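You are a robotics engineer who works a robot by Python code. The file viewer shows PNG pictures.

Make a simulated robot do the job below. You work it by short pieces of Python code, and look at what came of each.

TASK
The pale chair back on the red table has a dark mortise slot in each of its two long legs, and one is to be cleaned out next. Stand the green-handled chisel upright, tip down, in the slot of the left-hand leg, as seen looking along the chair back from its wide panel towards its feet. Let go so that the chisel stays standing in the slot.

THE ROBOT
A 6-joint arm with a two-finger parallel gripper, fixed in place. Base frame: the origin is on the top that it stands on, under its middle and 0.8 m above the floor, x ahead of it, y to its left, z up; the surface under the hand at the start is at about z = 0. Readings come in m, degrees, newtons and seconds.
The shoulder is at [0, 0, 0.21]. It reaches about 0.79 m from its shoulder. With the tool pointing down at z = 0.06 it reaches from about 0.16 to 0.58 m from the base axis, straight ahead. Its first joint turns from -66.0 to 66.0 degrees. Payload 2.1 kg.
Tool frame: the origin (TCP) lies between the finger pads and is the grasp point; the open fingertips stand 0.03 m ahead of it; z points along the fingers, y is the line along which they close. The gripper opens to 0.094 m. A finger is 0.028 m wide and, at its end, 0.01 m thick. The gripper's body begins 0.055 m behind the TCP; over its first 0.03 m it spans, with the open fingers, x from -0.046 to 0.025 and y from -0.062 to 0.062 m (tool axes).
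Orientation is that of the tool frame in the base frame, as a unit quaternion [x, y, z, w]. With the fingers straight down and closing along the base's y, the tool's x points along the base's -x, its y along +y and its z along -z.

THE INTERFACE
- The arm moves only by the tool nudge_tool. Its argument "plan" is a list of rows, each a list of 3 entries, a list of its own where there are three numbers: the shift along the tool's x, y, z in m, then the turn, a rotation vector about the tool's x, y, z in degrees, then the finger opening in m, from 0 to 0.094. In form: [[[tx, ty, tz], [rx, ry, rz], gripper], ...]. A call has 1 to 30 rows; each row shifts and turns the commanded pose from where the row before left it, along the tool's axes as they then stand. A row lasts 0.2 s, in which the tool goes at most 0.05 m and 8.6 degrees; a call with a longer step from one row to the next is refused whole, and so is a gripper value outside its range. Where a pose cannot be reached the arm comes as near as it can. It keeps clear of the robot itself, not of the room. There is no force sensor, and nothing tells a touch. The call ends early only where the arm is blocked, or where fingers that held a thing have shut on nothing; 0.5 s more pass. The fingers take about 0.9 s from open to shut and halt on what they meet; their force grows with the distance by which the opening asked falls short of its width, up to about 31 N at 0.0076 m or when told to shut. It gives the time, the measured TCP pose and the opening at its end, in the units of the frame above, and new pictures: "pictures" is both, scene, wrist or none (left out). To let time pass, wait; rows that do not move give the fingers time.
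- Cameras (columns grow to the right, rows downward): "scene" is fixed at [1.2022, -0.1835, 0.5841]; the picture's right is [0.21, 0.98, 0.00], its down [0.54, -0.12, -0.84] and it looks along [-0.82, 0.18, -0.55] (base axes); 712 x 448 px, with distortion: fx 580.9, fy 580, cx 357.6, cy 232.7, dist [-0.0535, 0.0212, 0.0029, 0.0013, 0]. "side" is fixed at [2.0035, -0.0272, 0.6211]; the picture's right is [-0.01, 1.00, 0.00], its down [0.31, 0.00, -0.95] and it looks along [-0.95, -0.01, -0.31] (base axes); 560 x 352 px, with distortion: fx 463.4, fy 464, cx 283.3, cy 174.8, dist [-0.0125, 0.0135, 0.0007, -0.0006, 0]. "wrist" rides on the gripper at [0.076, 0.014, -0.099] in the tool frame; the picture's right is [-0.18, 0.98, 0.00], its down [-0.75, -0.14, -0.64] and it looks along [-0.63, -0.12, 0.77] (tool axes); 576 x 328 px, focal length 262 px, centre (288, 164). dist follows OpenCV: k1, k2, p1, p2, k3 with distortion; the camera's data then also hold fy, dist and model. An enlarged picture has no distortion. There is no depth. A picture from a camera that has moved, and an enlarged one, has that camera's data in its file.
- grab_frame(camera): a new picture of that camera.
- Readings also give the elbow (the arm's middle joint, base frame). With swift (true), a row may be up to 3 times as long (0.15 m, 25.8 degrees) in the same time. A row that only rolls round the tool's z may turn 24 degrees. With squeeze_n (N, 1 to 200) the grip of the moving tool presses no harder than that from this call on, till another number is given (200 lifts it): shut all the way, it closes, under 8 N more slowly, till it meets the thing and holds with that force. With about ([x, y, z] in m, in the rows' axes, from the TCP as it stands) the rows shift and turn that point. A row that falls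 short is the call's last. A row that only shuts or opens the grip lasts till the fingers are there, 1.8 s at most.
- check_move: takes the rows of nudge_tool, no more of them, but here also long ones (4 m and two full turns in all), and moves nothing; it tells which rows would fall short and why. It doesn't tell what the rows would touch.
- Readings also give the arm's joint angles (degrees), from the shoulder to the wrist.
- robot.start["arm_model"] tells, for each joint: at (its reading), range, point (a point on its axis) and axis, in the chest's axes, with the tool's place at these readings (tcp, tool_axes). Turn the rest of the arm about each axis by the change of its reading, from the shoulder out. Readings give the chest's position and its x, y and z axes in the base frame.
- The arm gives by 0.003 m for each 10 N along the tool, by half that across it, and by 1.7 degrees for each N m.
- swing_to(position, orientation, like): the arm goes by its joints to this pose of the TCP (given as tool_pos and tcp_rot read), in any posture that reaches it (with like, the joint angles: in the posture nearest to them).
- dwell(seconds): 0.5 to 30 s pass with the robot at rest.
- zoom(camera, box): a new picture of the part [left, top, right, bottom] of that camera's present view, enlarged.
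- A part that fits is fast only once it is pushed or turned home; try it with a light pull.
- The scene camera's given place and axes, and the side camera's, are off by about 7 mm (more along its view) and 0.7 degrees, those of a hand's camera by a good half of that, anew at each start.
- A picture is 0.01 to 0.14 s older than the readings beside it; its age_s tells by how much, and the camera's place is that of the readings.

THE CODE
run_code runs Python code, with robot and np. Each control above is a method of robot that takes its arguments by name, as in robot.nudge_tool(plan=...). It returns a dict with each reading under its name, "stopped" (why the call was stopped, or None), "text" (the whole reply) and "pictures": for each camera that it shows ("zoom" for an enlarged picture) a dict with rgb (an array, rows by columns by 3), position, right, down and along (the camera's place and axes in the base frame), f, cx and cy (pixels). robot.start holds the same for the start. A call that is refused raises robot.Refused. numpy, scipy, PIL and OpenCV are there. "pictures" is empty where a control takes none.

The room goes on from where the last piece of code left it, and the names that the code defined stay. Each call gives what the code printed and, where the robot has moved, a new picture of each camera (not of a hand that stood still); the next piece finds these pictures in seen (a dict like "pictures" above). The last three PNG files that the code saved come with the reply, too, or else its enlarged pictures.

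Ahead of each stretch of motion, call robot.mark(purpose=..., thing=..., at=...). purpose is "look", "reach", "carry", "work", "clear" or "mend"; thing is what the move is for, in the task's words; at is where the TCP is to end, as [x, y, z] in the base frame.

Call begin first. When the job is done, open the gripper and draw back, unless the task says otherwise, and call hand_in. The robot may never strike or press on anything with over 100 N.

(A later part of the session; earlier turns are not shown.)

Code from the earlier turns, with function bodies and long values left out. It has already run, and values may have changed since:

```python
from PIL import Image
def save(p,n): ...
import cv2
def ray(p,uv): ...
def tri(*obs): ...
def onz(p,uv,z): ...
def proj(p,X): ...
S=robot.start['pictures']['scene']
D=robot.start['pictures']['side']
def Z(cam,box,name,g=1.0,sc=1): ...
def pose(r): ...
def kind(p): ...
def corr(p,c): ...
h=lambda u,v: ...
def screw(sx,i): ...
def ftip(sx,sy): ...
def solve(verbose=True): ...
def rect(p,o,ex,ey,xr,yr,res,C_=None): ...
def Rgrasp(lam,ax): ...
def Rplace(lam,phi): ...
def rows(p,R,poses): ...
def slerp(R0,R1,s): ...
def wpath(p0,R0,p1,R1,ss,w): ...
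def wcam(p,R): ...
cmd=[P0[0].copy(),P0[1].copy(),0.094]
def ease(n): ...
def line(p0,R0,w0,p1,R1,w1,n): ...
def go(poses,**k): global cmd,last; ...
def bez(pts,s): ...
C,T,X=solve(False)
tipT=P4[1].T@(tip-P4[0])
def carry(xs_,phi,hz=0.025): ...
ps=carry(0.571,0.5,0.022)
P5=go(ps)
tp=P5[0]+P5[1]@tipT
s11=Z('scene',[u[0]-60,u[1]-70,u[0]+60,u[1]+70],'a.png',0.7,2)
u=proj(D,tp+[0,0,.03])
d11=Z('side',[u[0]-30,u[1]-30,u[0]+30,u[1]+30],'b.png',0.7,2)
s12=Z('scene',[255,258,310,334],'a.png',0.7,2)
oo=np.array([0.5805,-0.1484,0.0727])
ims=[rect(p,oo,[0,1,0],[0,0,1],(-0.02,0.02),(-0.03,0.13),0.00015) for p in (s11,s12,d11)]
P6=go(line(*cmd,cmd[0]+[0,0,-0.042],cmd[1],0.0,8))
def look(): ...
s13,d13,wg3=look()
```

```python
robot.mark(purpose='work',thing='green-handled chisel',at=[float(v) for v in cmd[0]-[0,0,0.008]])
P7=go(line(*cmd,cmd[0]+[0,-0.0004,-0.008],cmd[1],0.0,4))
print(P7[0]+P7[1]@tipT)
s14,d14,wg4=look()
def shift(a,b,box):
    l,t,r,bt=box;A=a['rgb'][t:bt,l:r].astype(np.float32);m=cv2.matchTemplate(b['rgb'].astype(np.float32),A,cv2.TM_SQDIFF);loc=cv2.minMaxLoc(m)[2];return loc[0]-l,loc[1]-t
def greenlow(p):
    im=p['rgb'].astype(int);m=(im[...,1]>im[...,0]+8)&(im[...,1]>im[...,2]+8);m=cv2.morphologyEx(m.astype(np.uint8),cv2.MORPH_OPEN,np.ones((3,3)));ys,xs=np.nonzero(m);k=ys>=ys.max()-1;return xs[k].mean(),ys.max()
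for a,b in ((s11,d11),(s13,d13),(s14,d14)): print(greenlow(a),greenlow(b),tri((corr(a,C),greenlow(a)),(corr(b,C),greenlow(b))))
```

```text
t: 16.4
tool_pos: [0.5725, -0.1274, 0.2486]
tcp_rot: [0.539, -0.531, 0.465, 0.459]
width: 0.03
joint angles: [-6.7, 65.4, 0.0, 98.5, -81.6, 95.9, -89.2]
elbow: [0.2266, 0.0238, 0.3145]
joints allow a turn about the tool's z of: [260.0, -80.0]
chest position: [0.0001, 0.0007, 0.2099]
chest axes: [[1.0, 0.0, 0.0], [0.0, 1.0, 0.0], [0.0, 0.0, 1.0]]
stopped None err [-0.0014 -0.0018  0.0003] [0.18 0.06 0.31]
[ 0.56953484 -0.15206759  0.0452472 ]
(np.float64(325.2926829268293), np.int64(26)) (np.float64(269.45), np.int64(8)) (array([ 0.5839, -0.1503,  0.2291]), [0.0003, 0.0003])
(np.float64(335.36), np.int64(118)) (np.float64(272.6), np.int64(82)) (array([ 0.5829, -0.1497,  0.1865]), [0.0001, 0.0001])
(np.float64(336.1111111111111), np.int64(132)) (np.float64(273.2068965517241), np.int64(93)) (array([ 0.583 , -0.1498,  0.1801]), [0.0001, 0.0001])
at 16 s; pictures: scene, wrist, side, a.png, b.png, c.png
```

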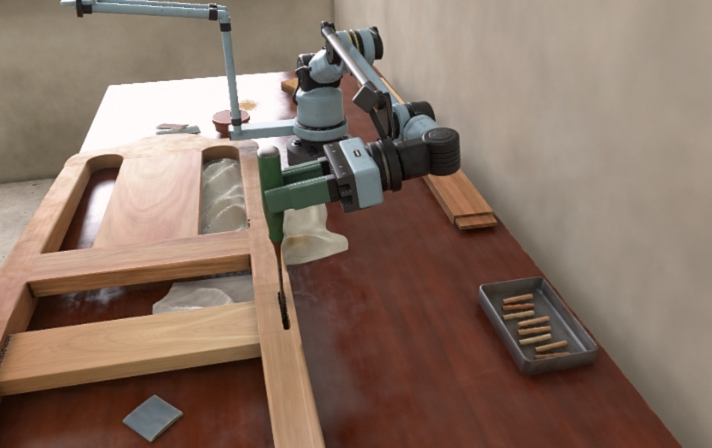

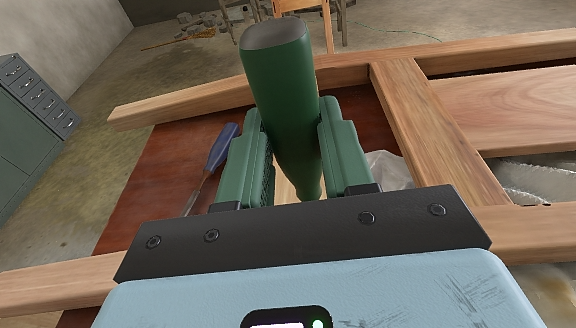

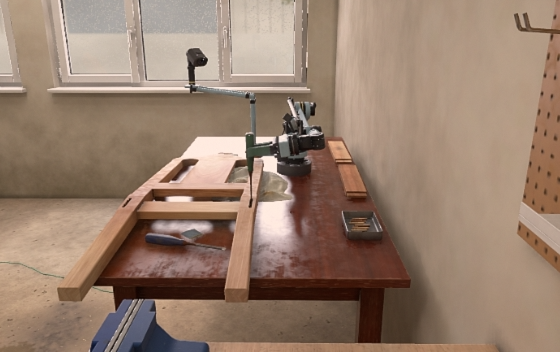

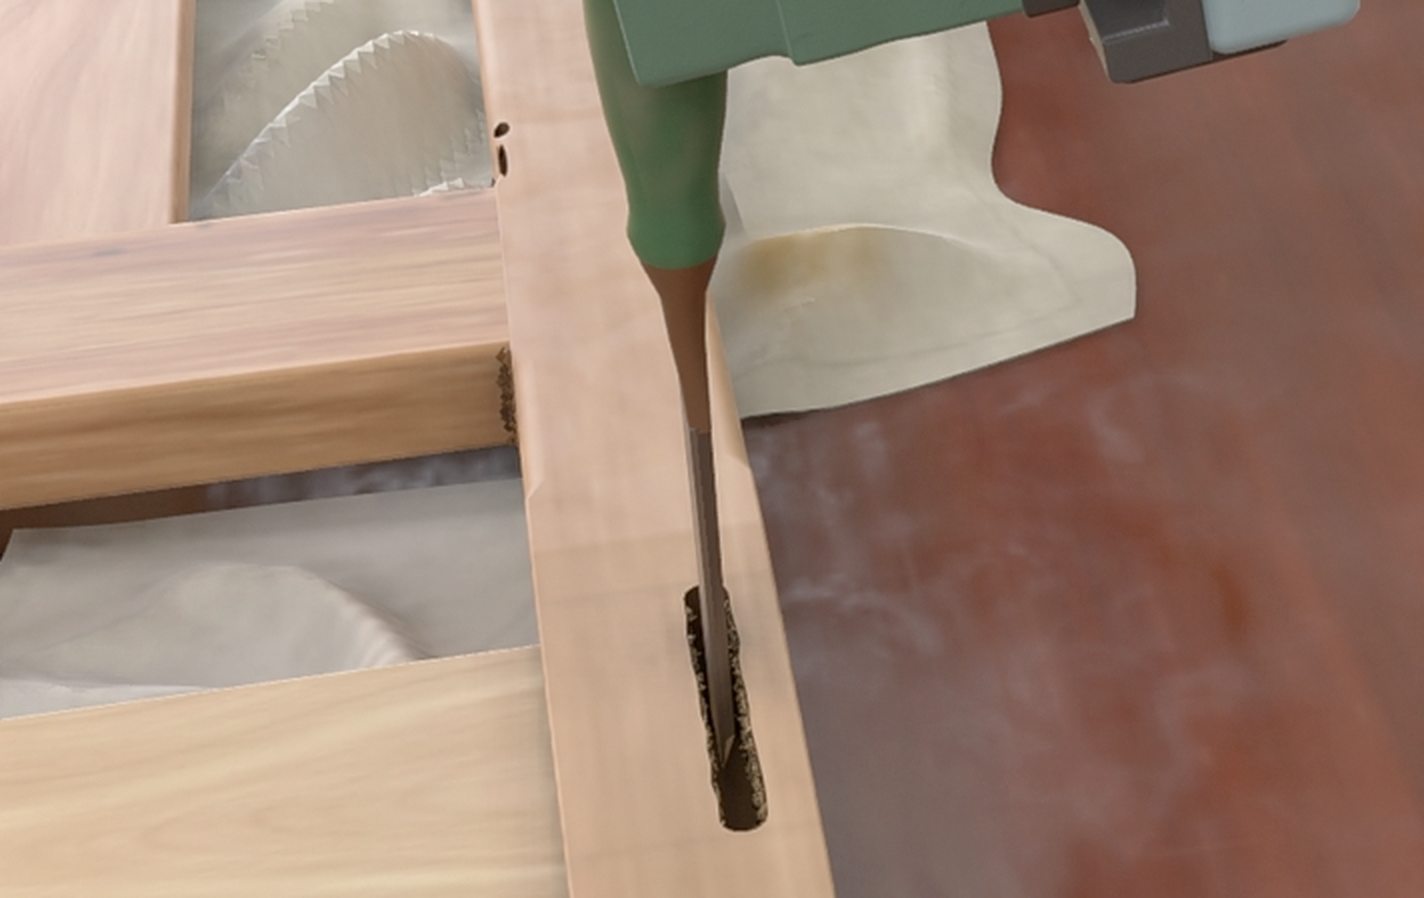

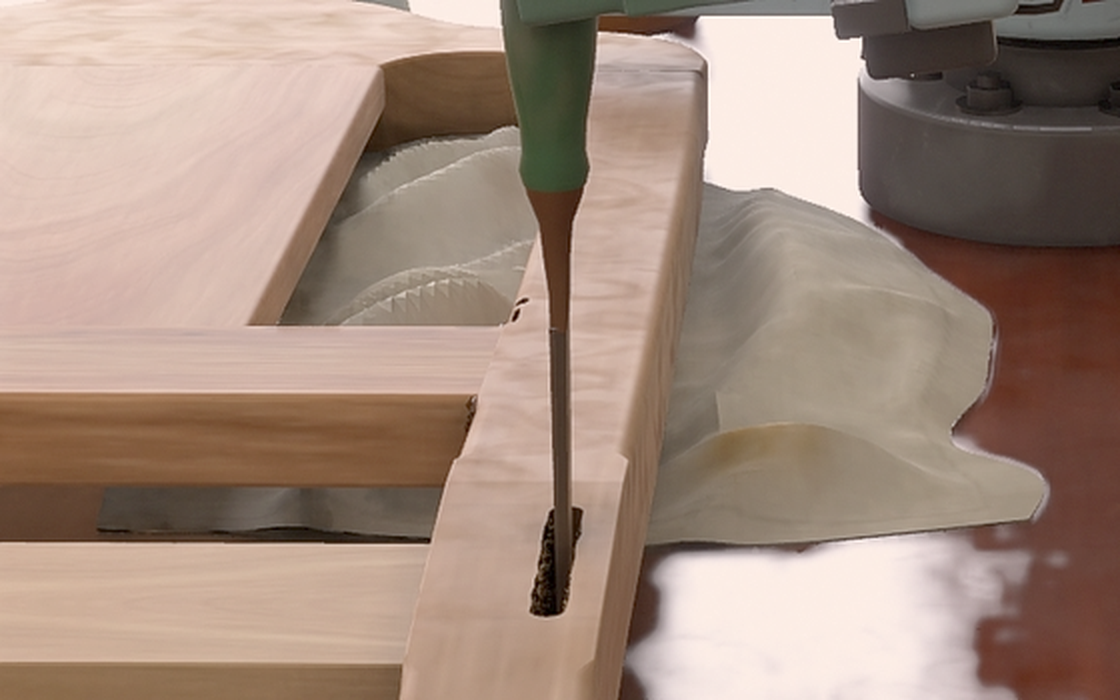

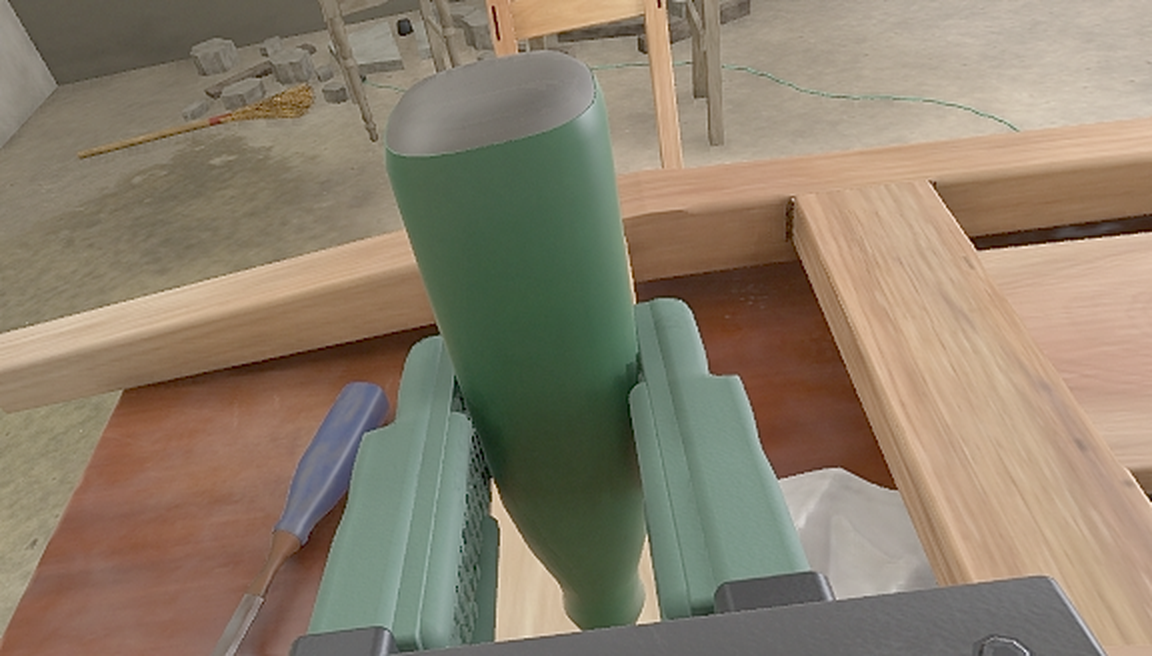

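```python
sa=Z('scene',[255,228,310,334],'x.png',0.7,1)
robot.mark(purpose='work',thing='green-handled chisel',at=[float(v) for v in cmd[0]-[0,0,0.0025]])
P8=go(line(*cmd,cmd[0]+[0,0,-0.0025],cmd[1],0.0,2))
print(P8[0]+P8[1]@tipT)
sb=Z('scene',[255,228,310,334],'x.png',0.7,1)
s15,d15,wg5=look()
for a,b in ((s14,d14),(s15,d15)): print(greenlow(a),greenlow(b),tri((corr(a,C),greenlow(a)),(corr(b,C),greenlow(b))))
im=np.hstack([sa['rgb'][:,256:456],sb['rgb'][:,256:456]]);Image.fromarray(((im/255.)**0.6*255).astype(np.uint8)).resize((1000,1122),Image.LANCZOS).save('a.png')
```

```text
t: 17.3
tool_pos: [0.5724, -0.1276, 0.2484]
tcp_rot: [0.537, -0.53, 0.466, 0.462]
width: 0.03
joint angles: [-6.7, 65.5, 0.0, 98.7, -82.0, 95.9, -89.3]
elbow: [0.2266, 0.0238, 0.3145]
joints allow a turn about the tool's z of: [260.0, -80.0]
chest position: [0.0001, 0.0007, 0.2099]
chest axes: [[1.0, 0.0, 0.0001], [0.0, 1.0, 0.0], [-0.0001, 0.0, 1.0]]
stopped None err [-0.0015 -0.002   0.0026] [-0.23  0.13  0.14]
[ 0.56912366 -0.15369446  0.04523015]
(np.float64(336.1111111111111), np.int64(132)) (np.float64(273.2068965517241), np.int64(93)) (array([ 0.583 , -0.1498,  0.1801]), [0.0001, 0.0001])
(np.float64(335.8), np.int64(132)) (np.float64(273.0), np.int64(93)) (array([ 0.5829, -0.1499,  0.1801]), [0.0001, 0.0001])
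at 17 s; pictures: scene, wrist, side, b.png, c.png, a.png
```

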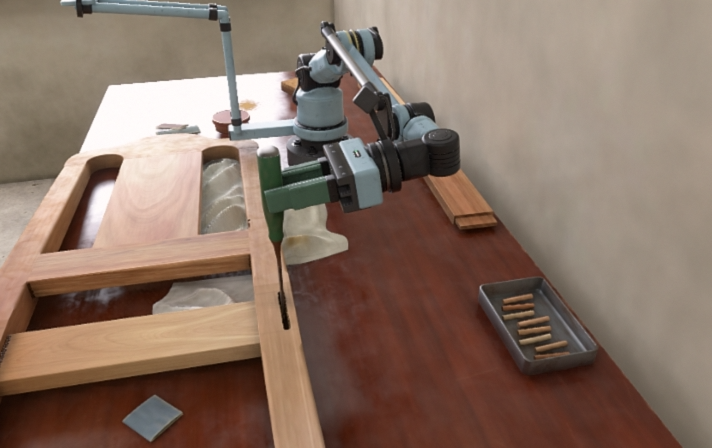

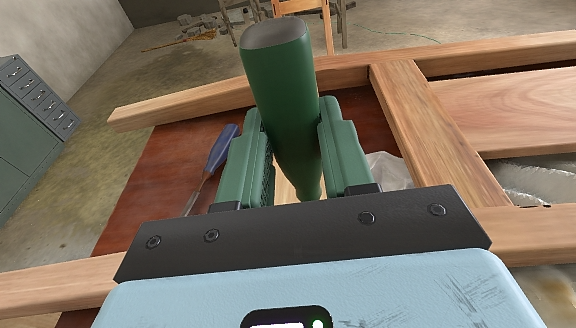

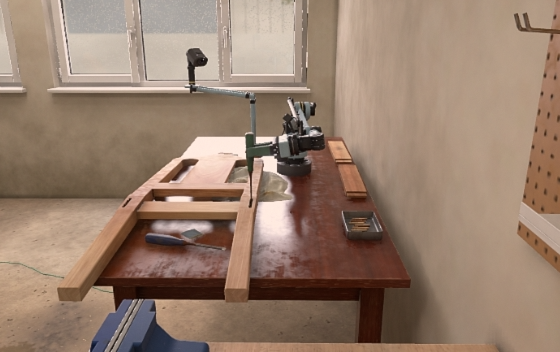

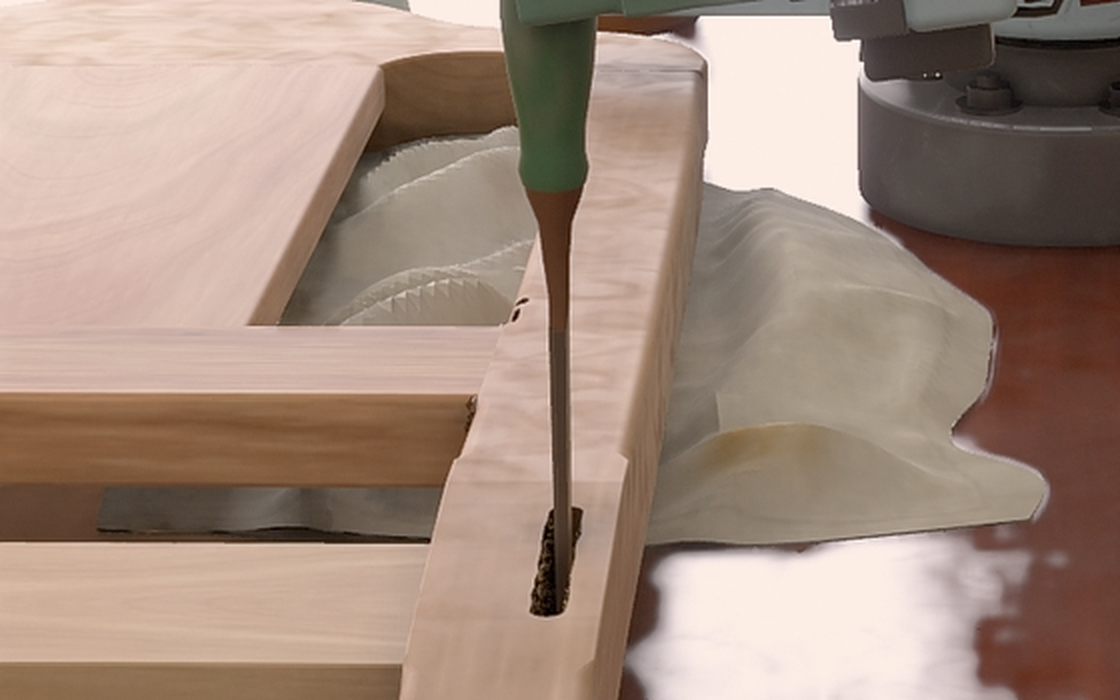

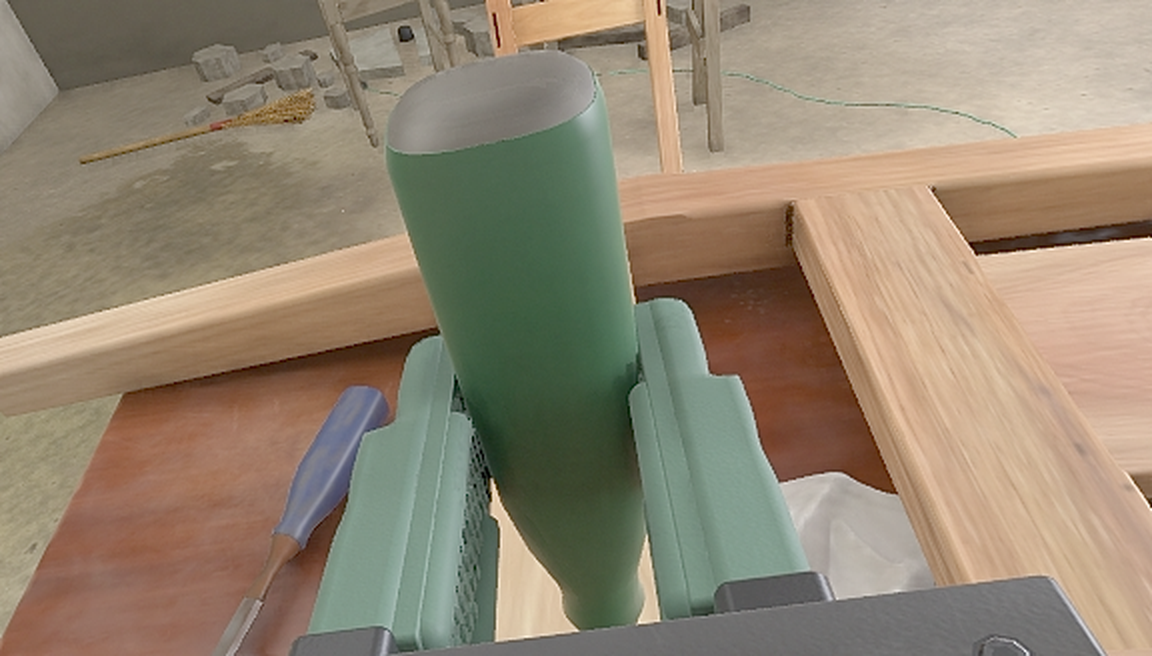

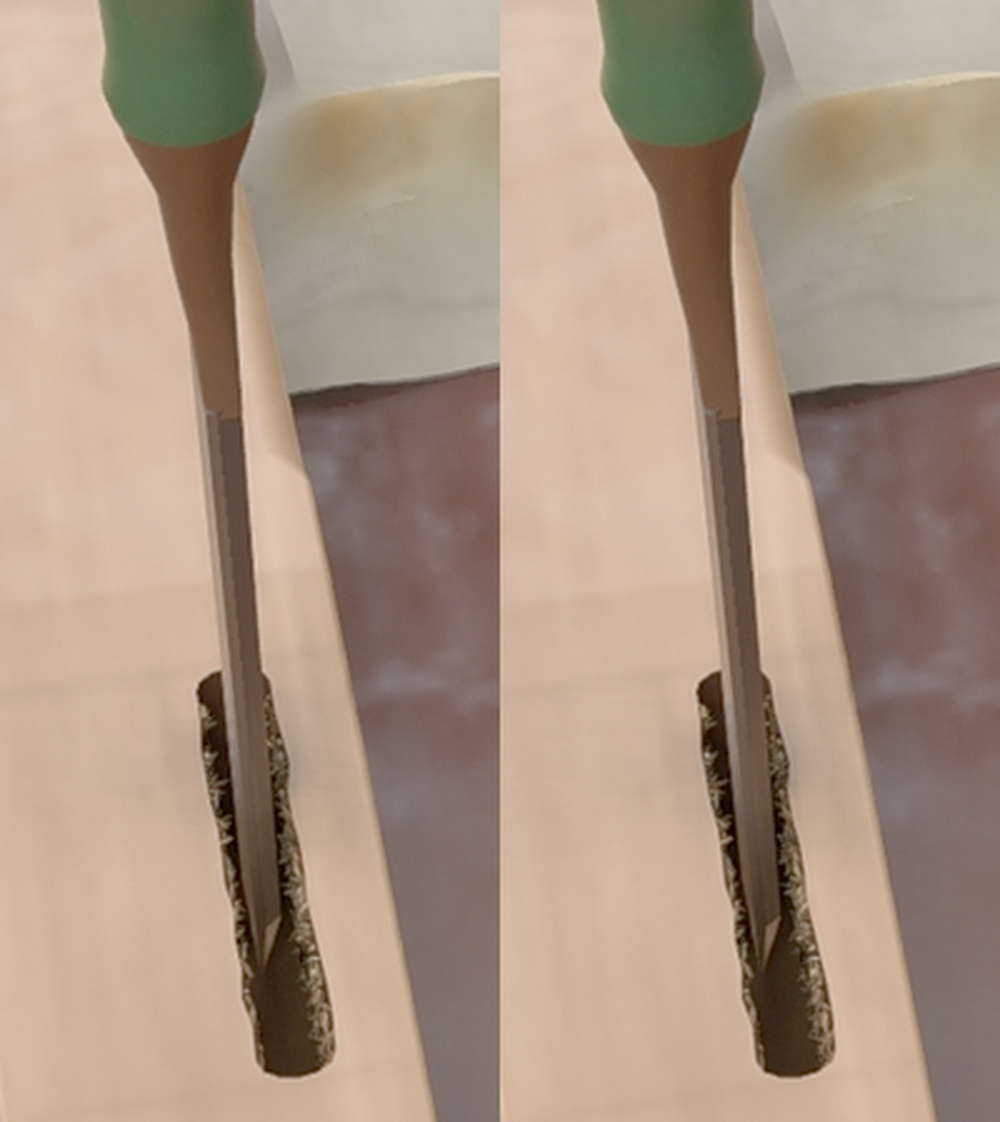

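```python
p1=cmd[0]+[0,0.002,0.003]
robot.mark(purpose='clear',thing='green-handled chisel',at=[float(v) for v in p1])
P9=go(line(*cmd,p1,cmd[1],0.0,2)+[(p1,cmd[1],w) for w in (0.027,0.031,0.035,0.039,0.044)])
s16,d16,wg6=look()
print(greenlow(s16),greenlow(d16),tri((corr(s16,C),greenlow(s16)),(corr(d16,C),greenlow(d16))))
```

```text
t: 19.2
tool_pos: [0.573, -0.1256, 0.2476]
tcp_rot: [0.538, -0.531, 0.465, 0.461]
width: 0.0441
joint angles: [-6.8, 65.7, 0.0, 98.4, -81.8, 96.1, -89.2]
elbow: [0.2257, 0.0267, 0.312]
joints allow a turn about the tool's z of: [260.0, -80.0]
chest position: [0.0001, 0.0007, 0.2099]
chest axes: [[1.0, 0.0, 0.0], [0.0, 1.0, 0.0], [0.0, 0.0, 1.0]]
stopped None err [-0.0009 -0.002  -0.0012] [-0.    0.13  0.14]
(np.float64(349.55555555555554), np.int64(138)) (np.float64(280.5), np.int64(96)) (array([ 0.5887, -0.1452,  0.1802]), [0.0, 0.0])
at 19 s; pictures: scene, wrist, side, a.png, b.png, c.png
```

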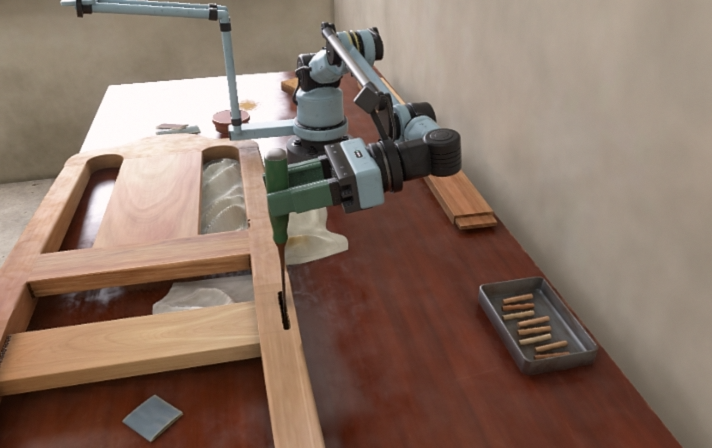

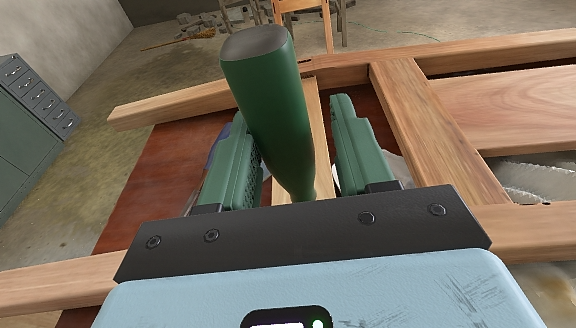

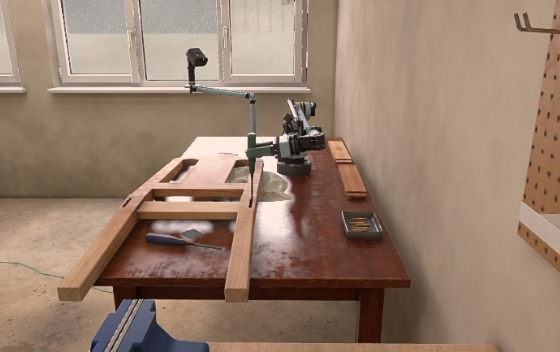

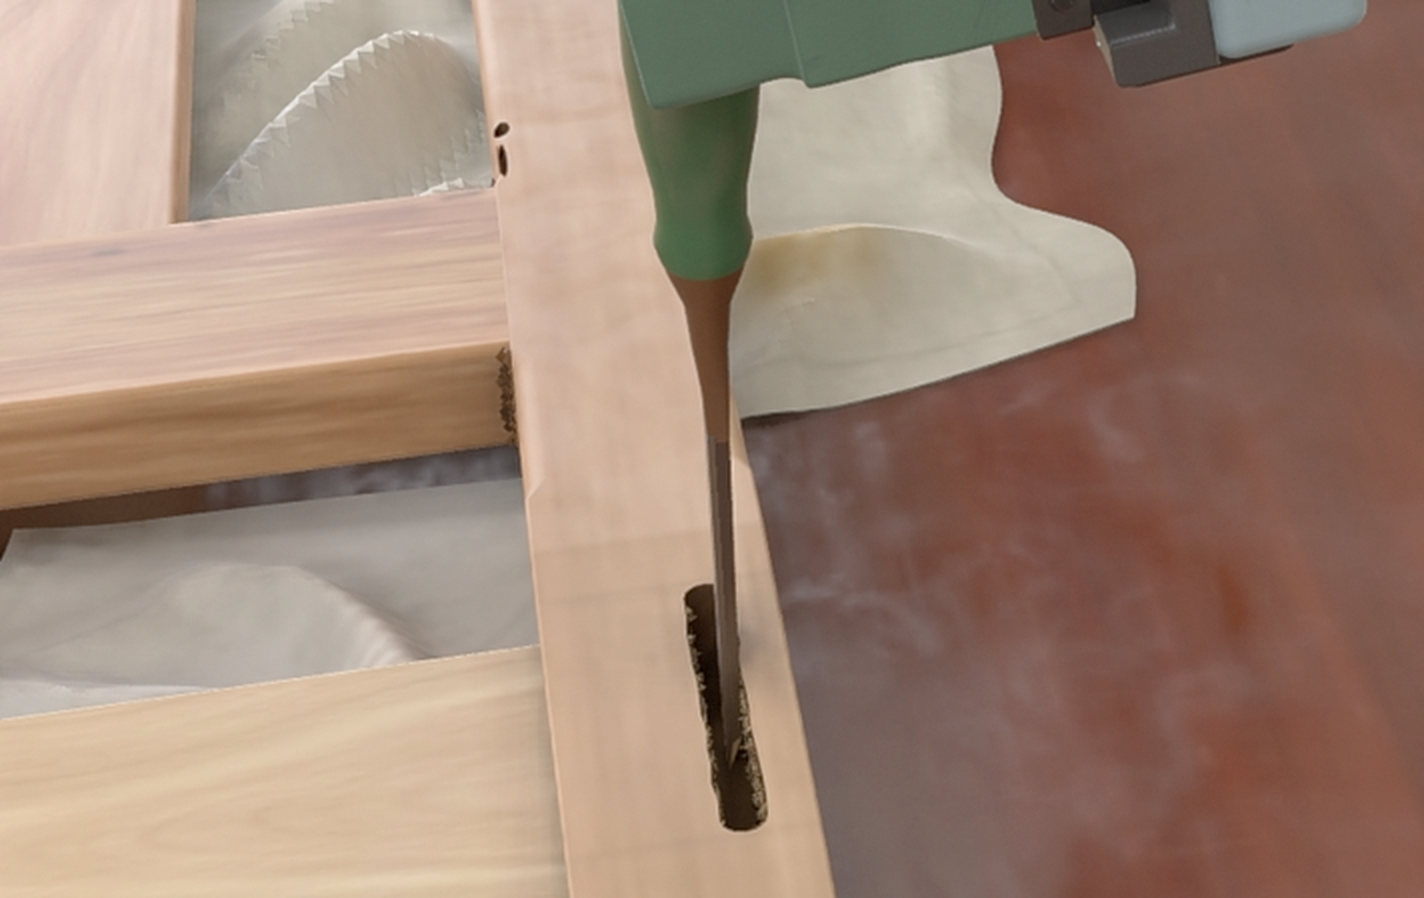

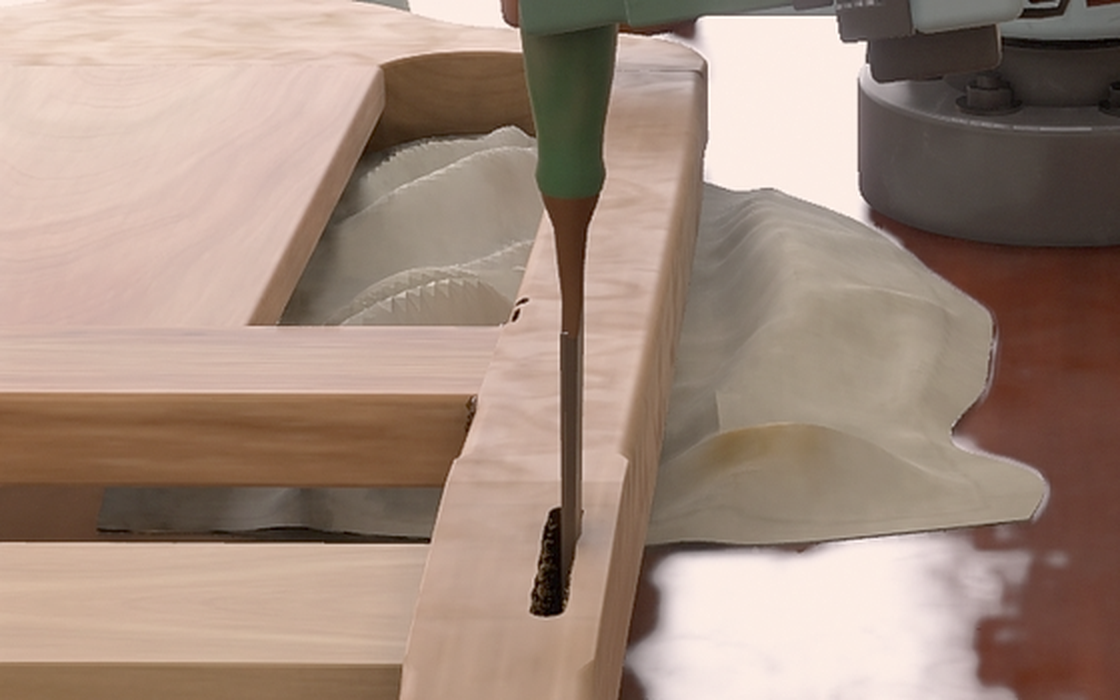

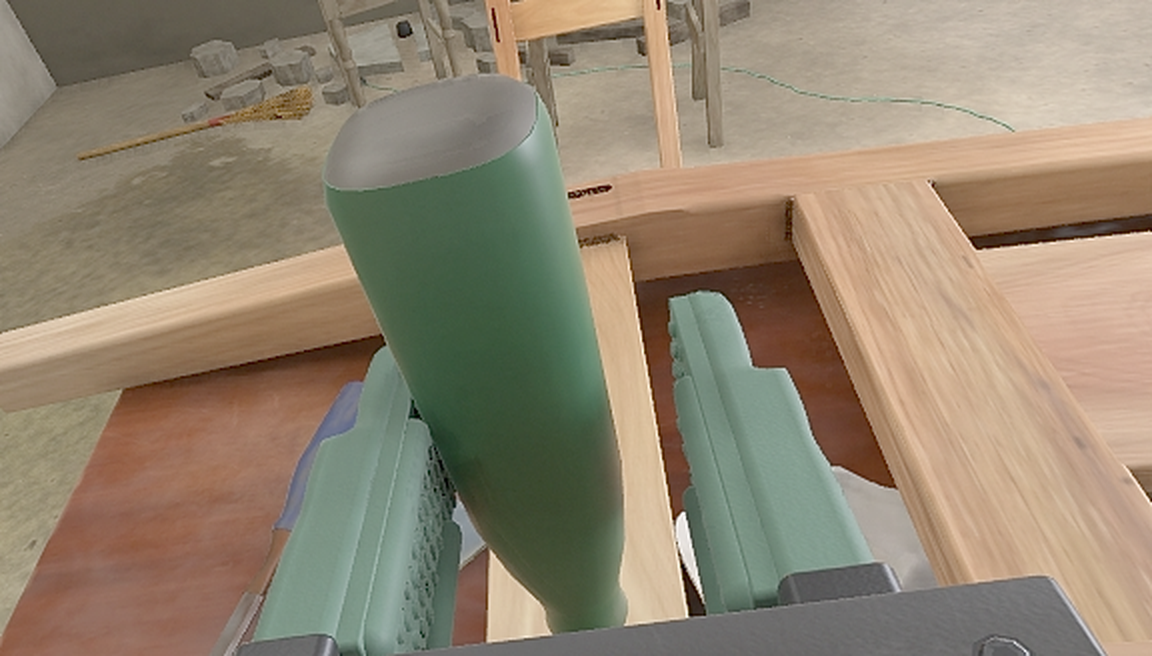

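```python
def plane(p,a,b):
    q=corr(p,C);o_,d1=ray(q,a);_,d2=ray(q,b);n=np.cross(d1,d2);return o_,n/np.linalg.norm(n)
def mid(p,L,Rr):
    o_,n1=plane(p,*L);_,n2=plane(p,*Rr);n=n1+n2;return o_,n/np.linalg.norm(n)
def axis(p1_,p2_):
    d=np.cross(p1_[1],p2_[1]);d/=np.linalg.norm(d);d*=np.sign(d[2])
    at=lambda z:np.linalg.solve(np.array([p1_[1],p2_[1],[0,0,1]]),[p1_[1]@p1_[0],p2_[1]@p2_[0],z]).round(4)
    return np.degrees(np.arctan2(d[:2],d[2])).round(2),at(0.046),at(0.25)
print('held',axis(mid(wg5,(h(388,175),h(565,605)),(h(607,130),h(642,595))),plane(d15,h(549,40),h(562,560))))
print('now',axis(mid(wg6,(h(327,205),h(549,615)),(h(556,155),h(627,605))),plane(d16,h(568,40),h(571,540))))
s17=Z('scene',[245,140,325,250],'a.png',0.6,2)
s18=Z('scene',[262,280,306,334],'b.png',0.5,2)
w9=Z('wrist',[220,100,300,170],'c.png',0.5,2)
```

```text
held (array([1.03, 0.  ]), array([ 0.5689, -0.1491,  0.046 ]), array([ 0.5726, -0.1491,  0.25  ]))
now (array([3.04, 1.13]), array([ 0.5679, -0.1469,  0.046 ]), array([ 0.5787, -0.1428,  0.25  ]))
at 19 s; pictures: a.png, b.png, c.png
```

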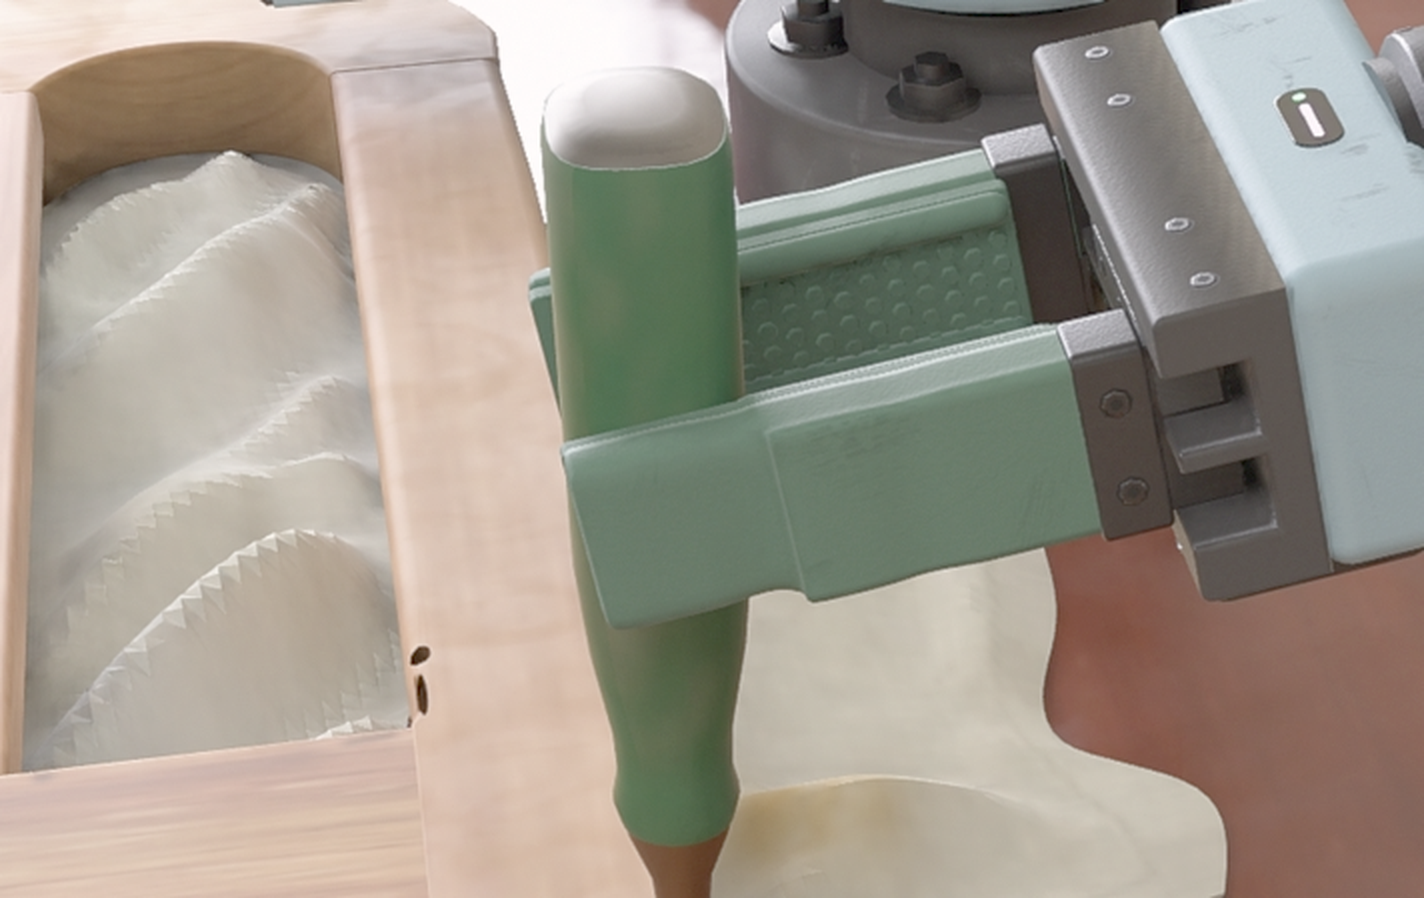

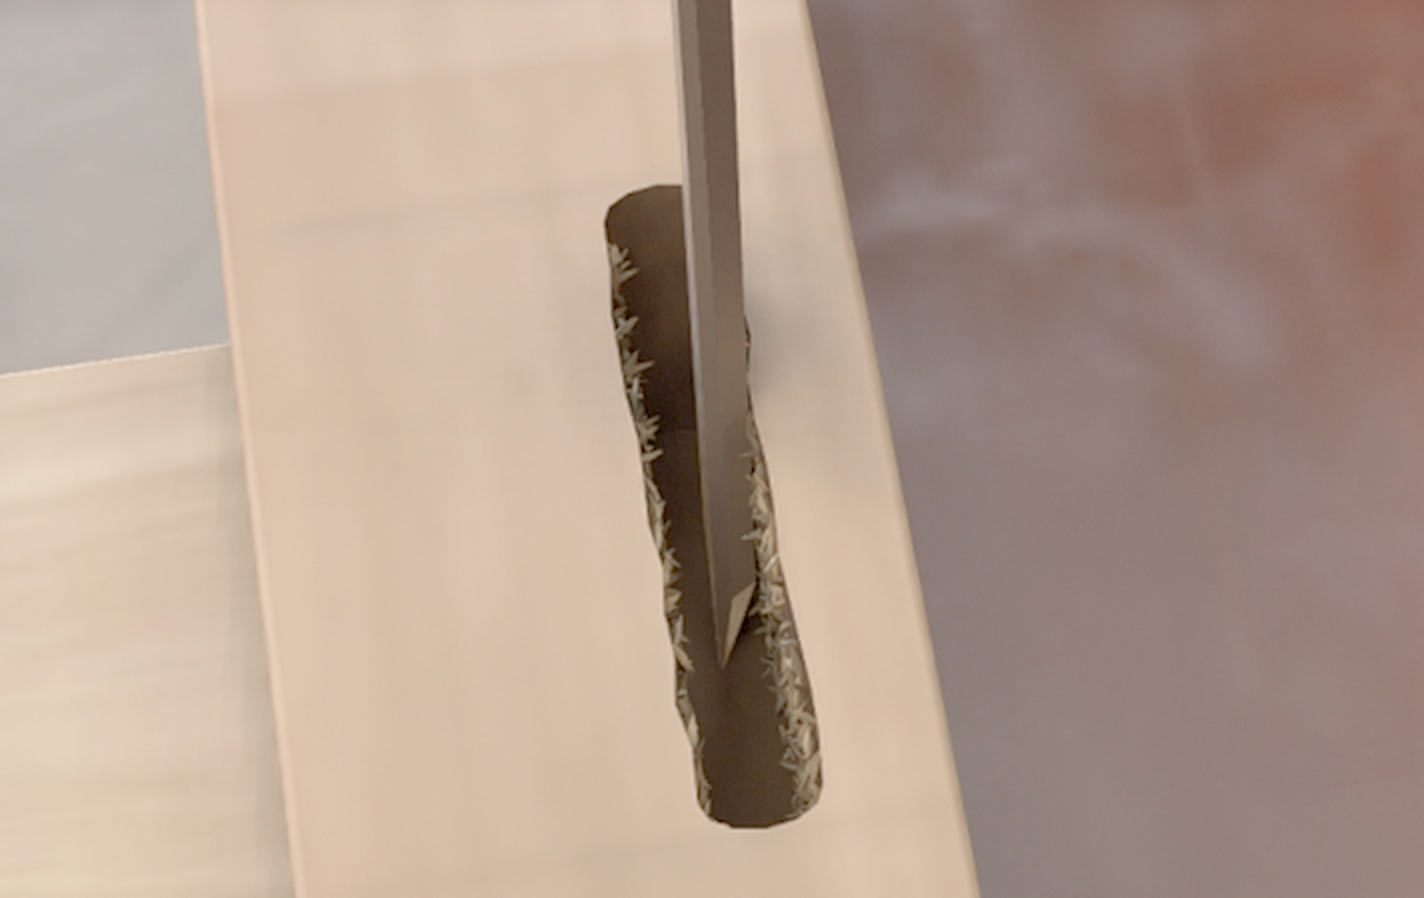

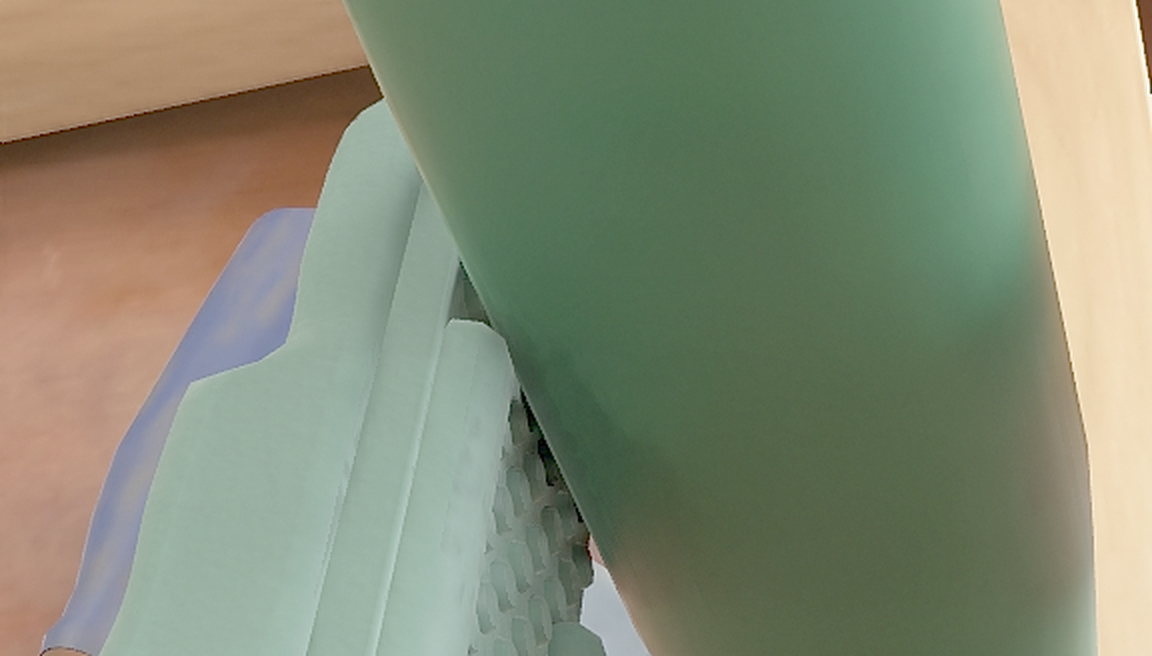

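```python
P10=go([(cmd[0],cmd[1],w) for w in (0.048,0.052,0.056)])
s19,d19,wg7=look()
print(greenlow(s19),greenlow(d19),tri((corr(s19,C),greenlow(s19)),(corr(d19,C),greenlow(d19))))
```

```text
t: 20.2
tool_pos: [0.573, -0.1256, 0.2476]
tcp_rot: [0.538, -0.531, 0.465, 0.461]
width: 0.0558
joint angles: [-6.8, 65.7, 0.0, 98.4, -81.8, 96.1, -89.2]
elbow: [0.2257, 0.0267, 0.312]
joints allow a turn about the tool's z of: [260.0, -80.0]
chest position: [0.0001, 0.0007, 0.2099]
chest axes: [[1.0, 0.0, 0.0], [0.0, 1.0, 0.0], [0.0, 0.0, 1.0]]
stopped None err [-0.0009 -0.002  -0.0012] [-0.    0.13  0.14]
(np.float64(377.7391304347826), np.int64(137)) (np.float64(320.0), np.int64(102)) (array([ 0.571 , -0.1288,  0.1694]), [0.0044, 0.0044])
at 20 s; pictures: scene, wrist, side, a.png, b.png, c.png
```

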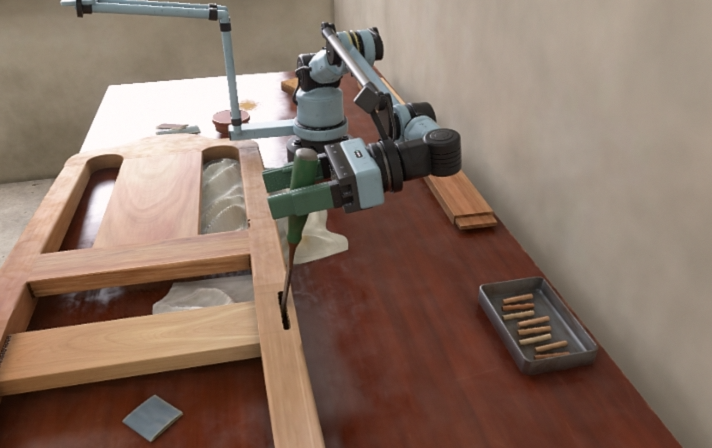

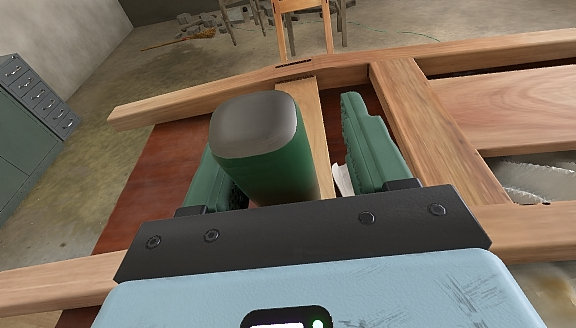

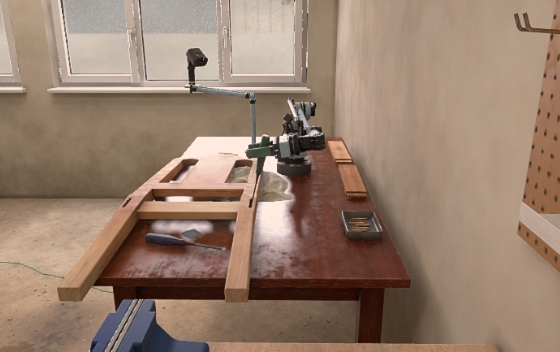

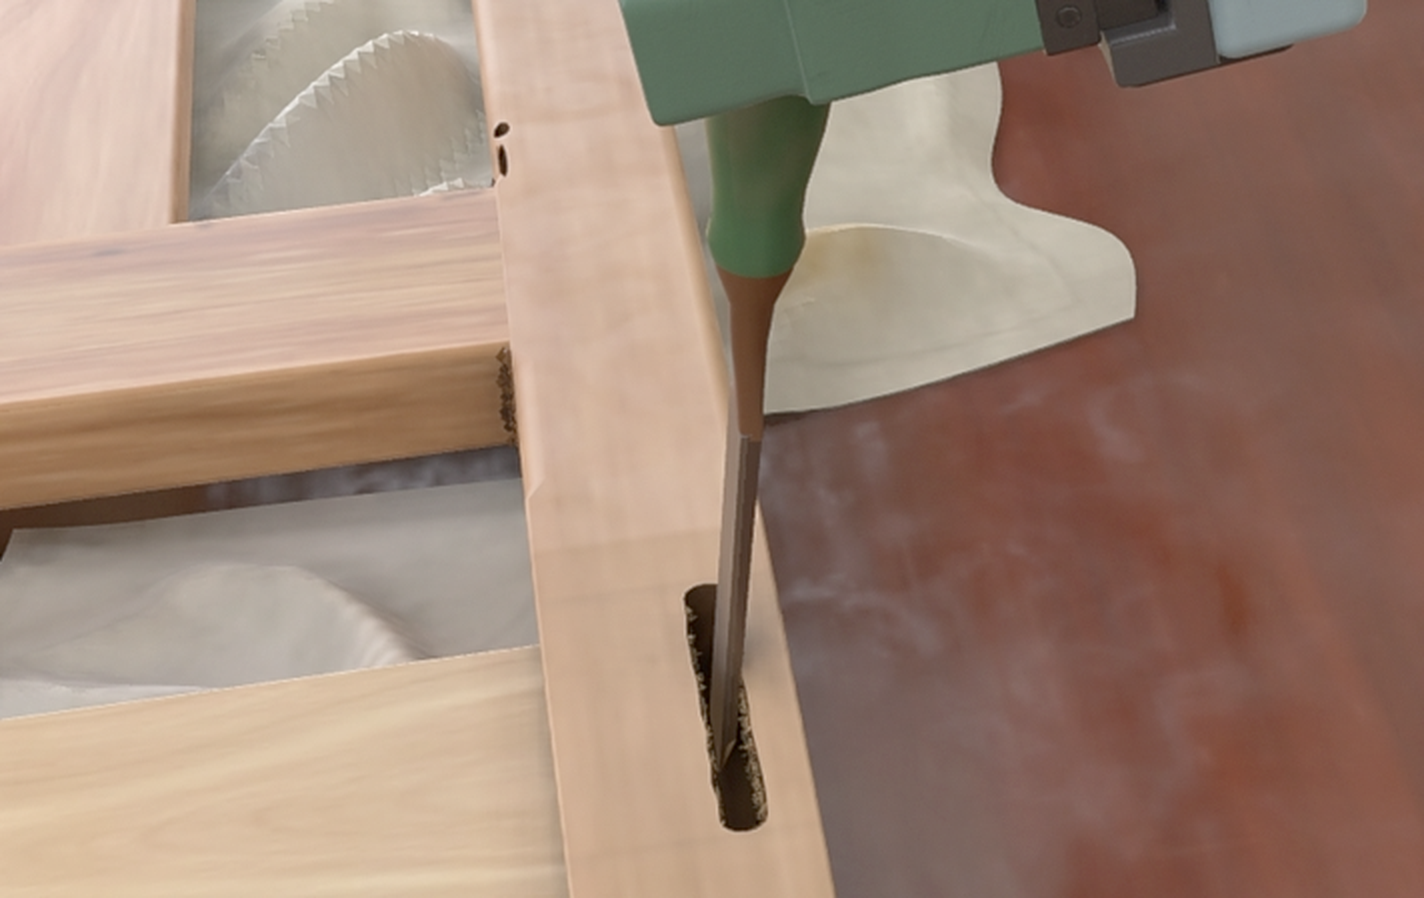

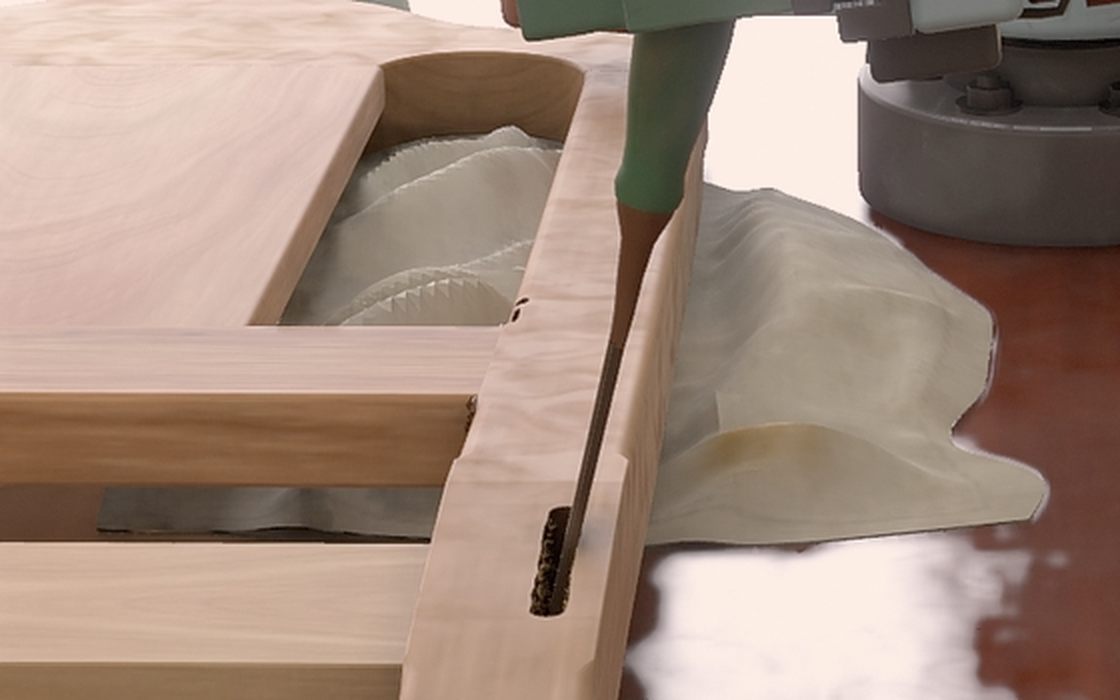

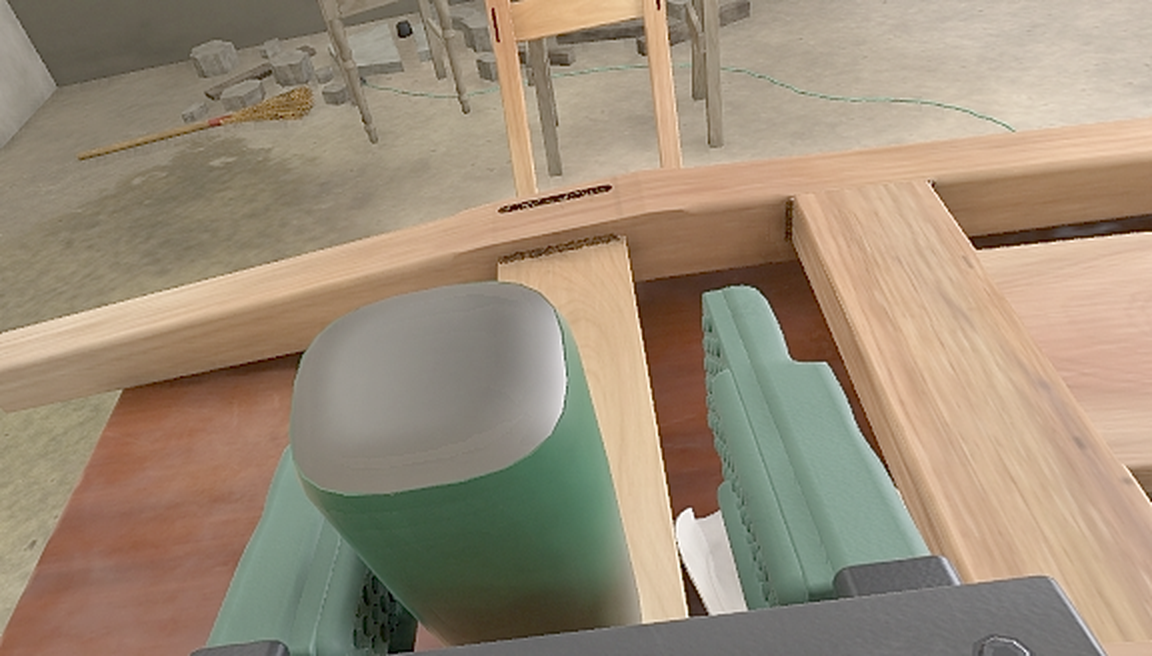

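```python
s20,d20,wg8=look()
print(greenlow(s20),greenlow(d20),tri((corr(s20,C),greenlow(s20)),(corr(d20,C),greenlow(d20))))
s21=Z('scene',[255,135,345,250],'a.png',0.6,2)
s22=Z('scene',[262,280,306,334],'b.png',0.5,2)
wg8=Z('wrist',[200,0,400,210],'c.png',0.6,2)
```

```text
(np.float64(396.44444444444446), np.int64(138)) (np.float64(319.5), np.int64(102)) (array([ 0.5835, -0.1253,  0.1746]), [0.0012, 0.0012])
at 20 s; pictures: a.png, b.png, c.png
```

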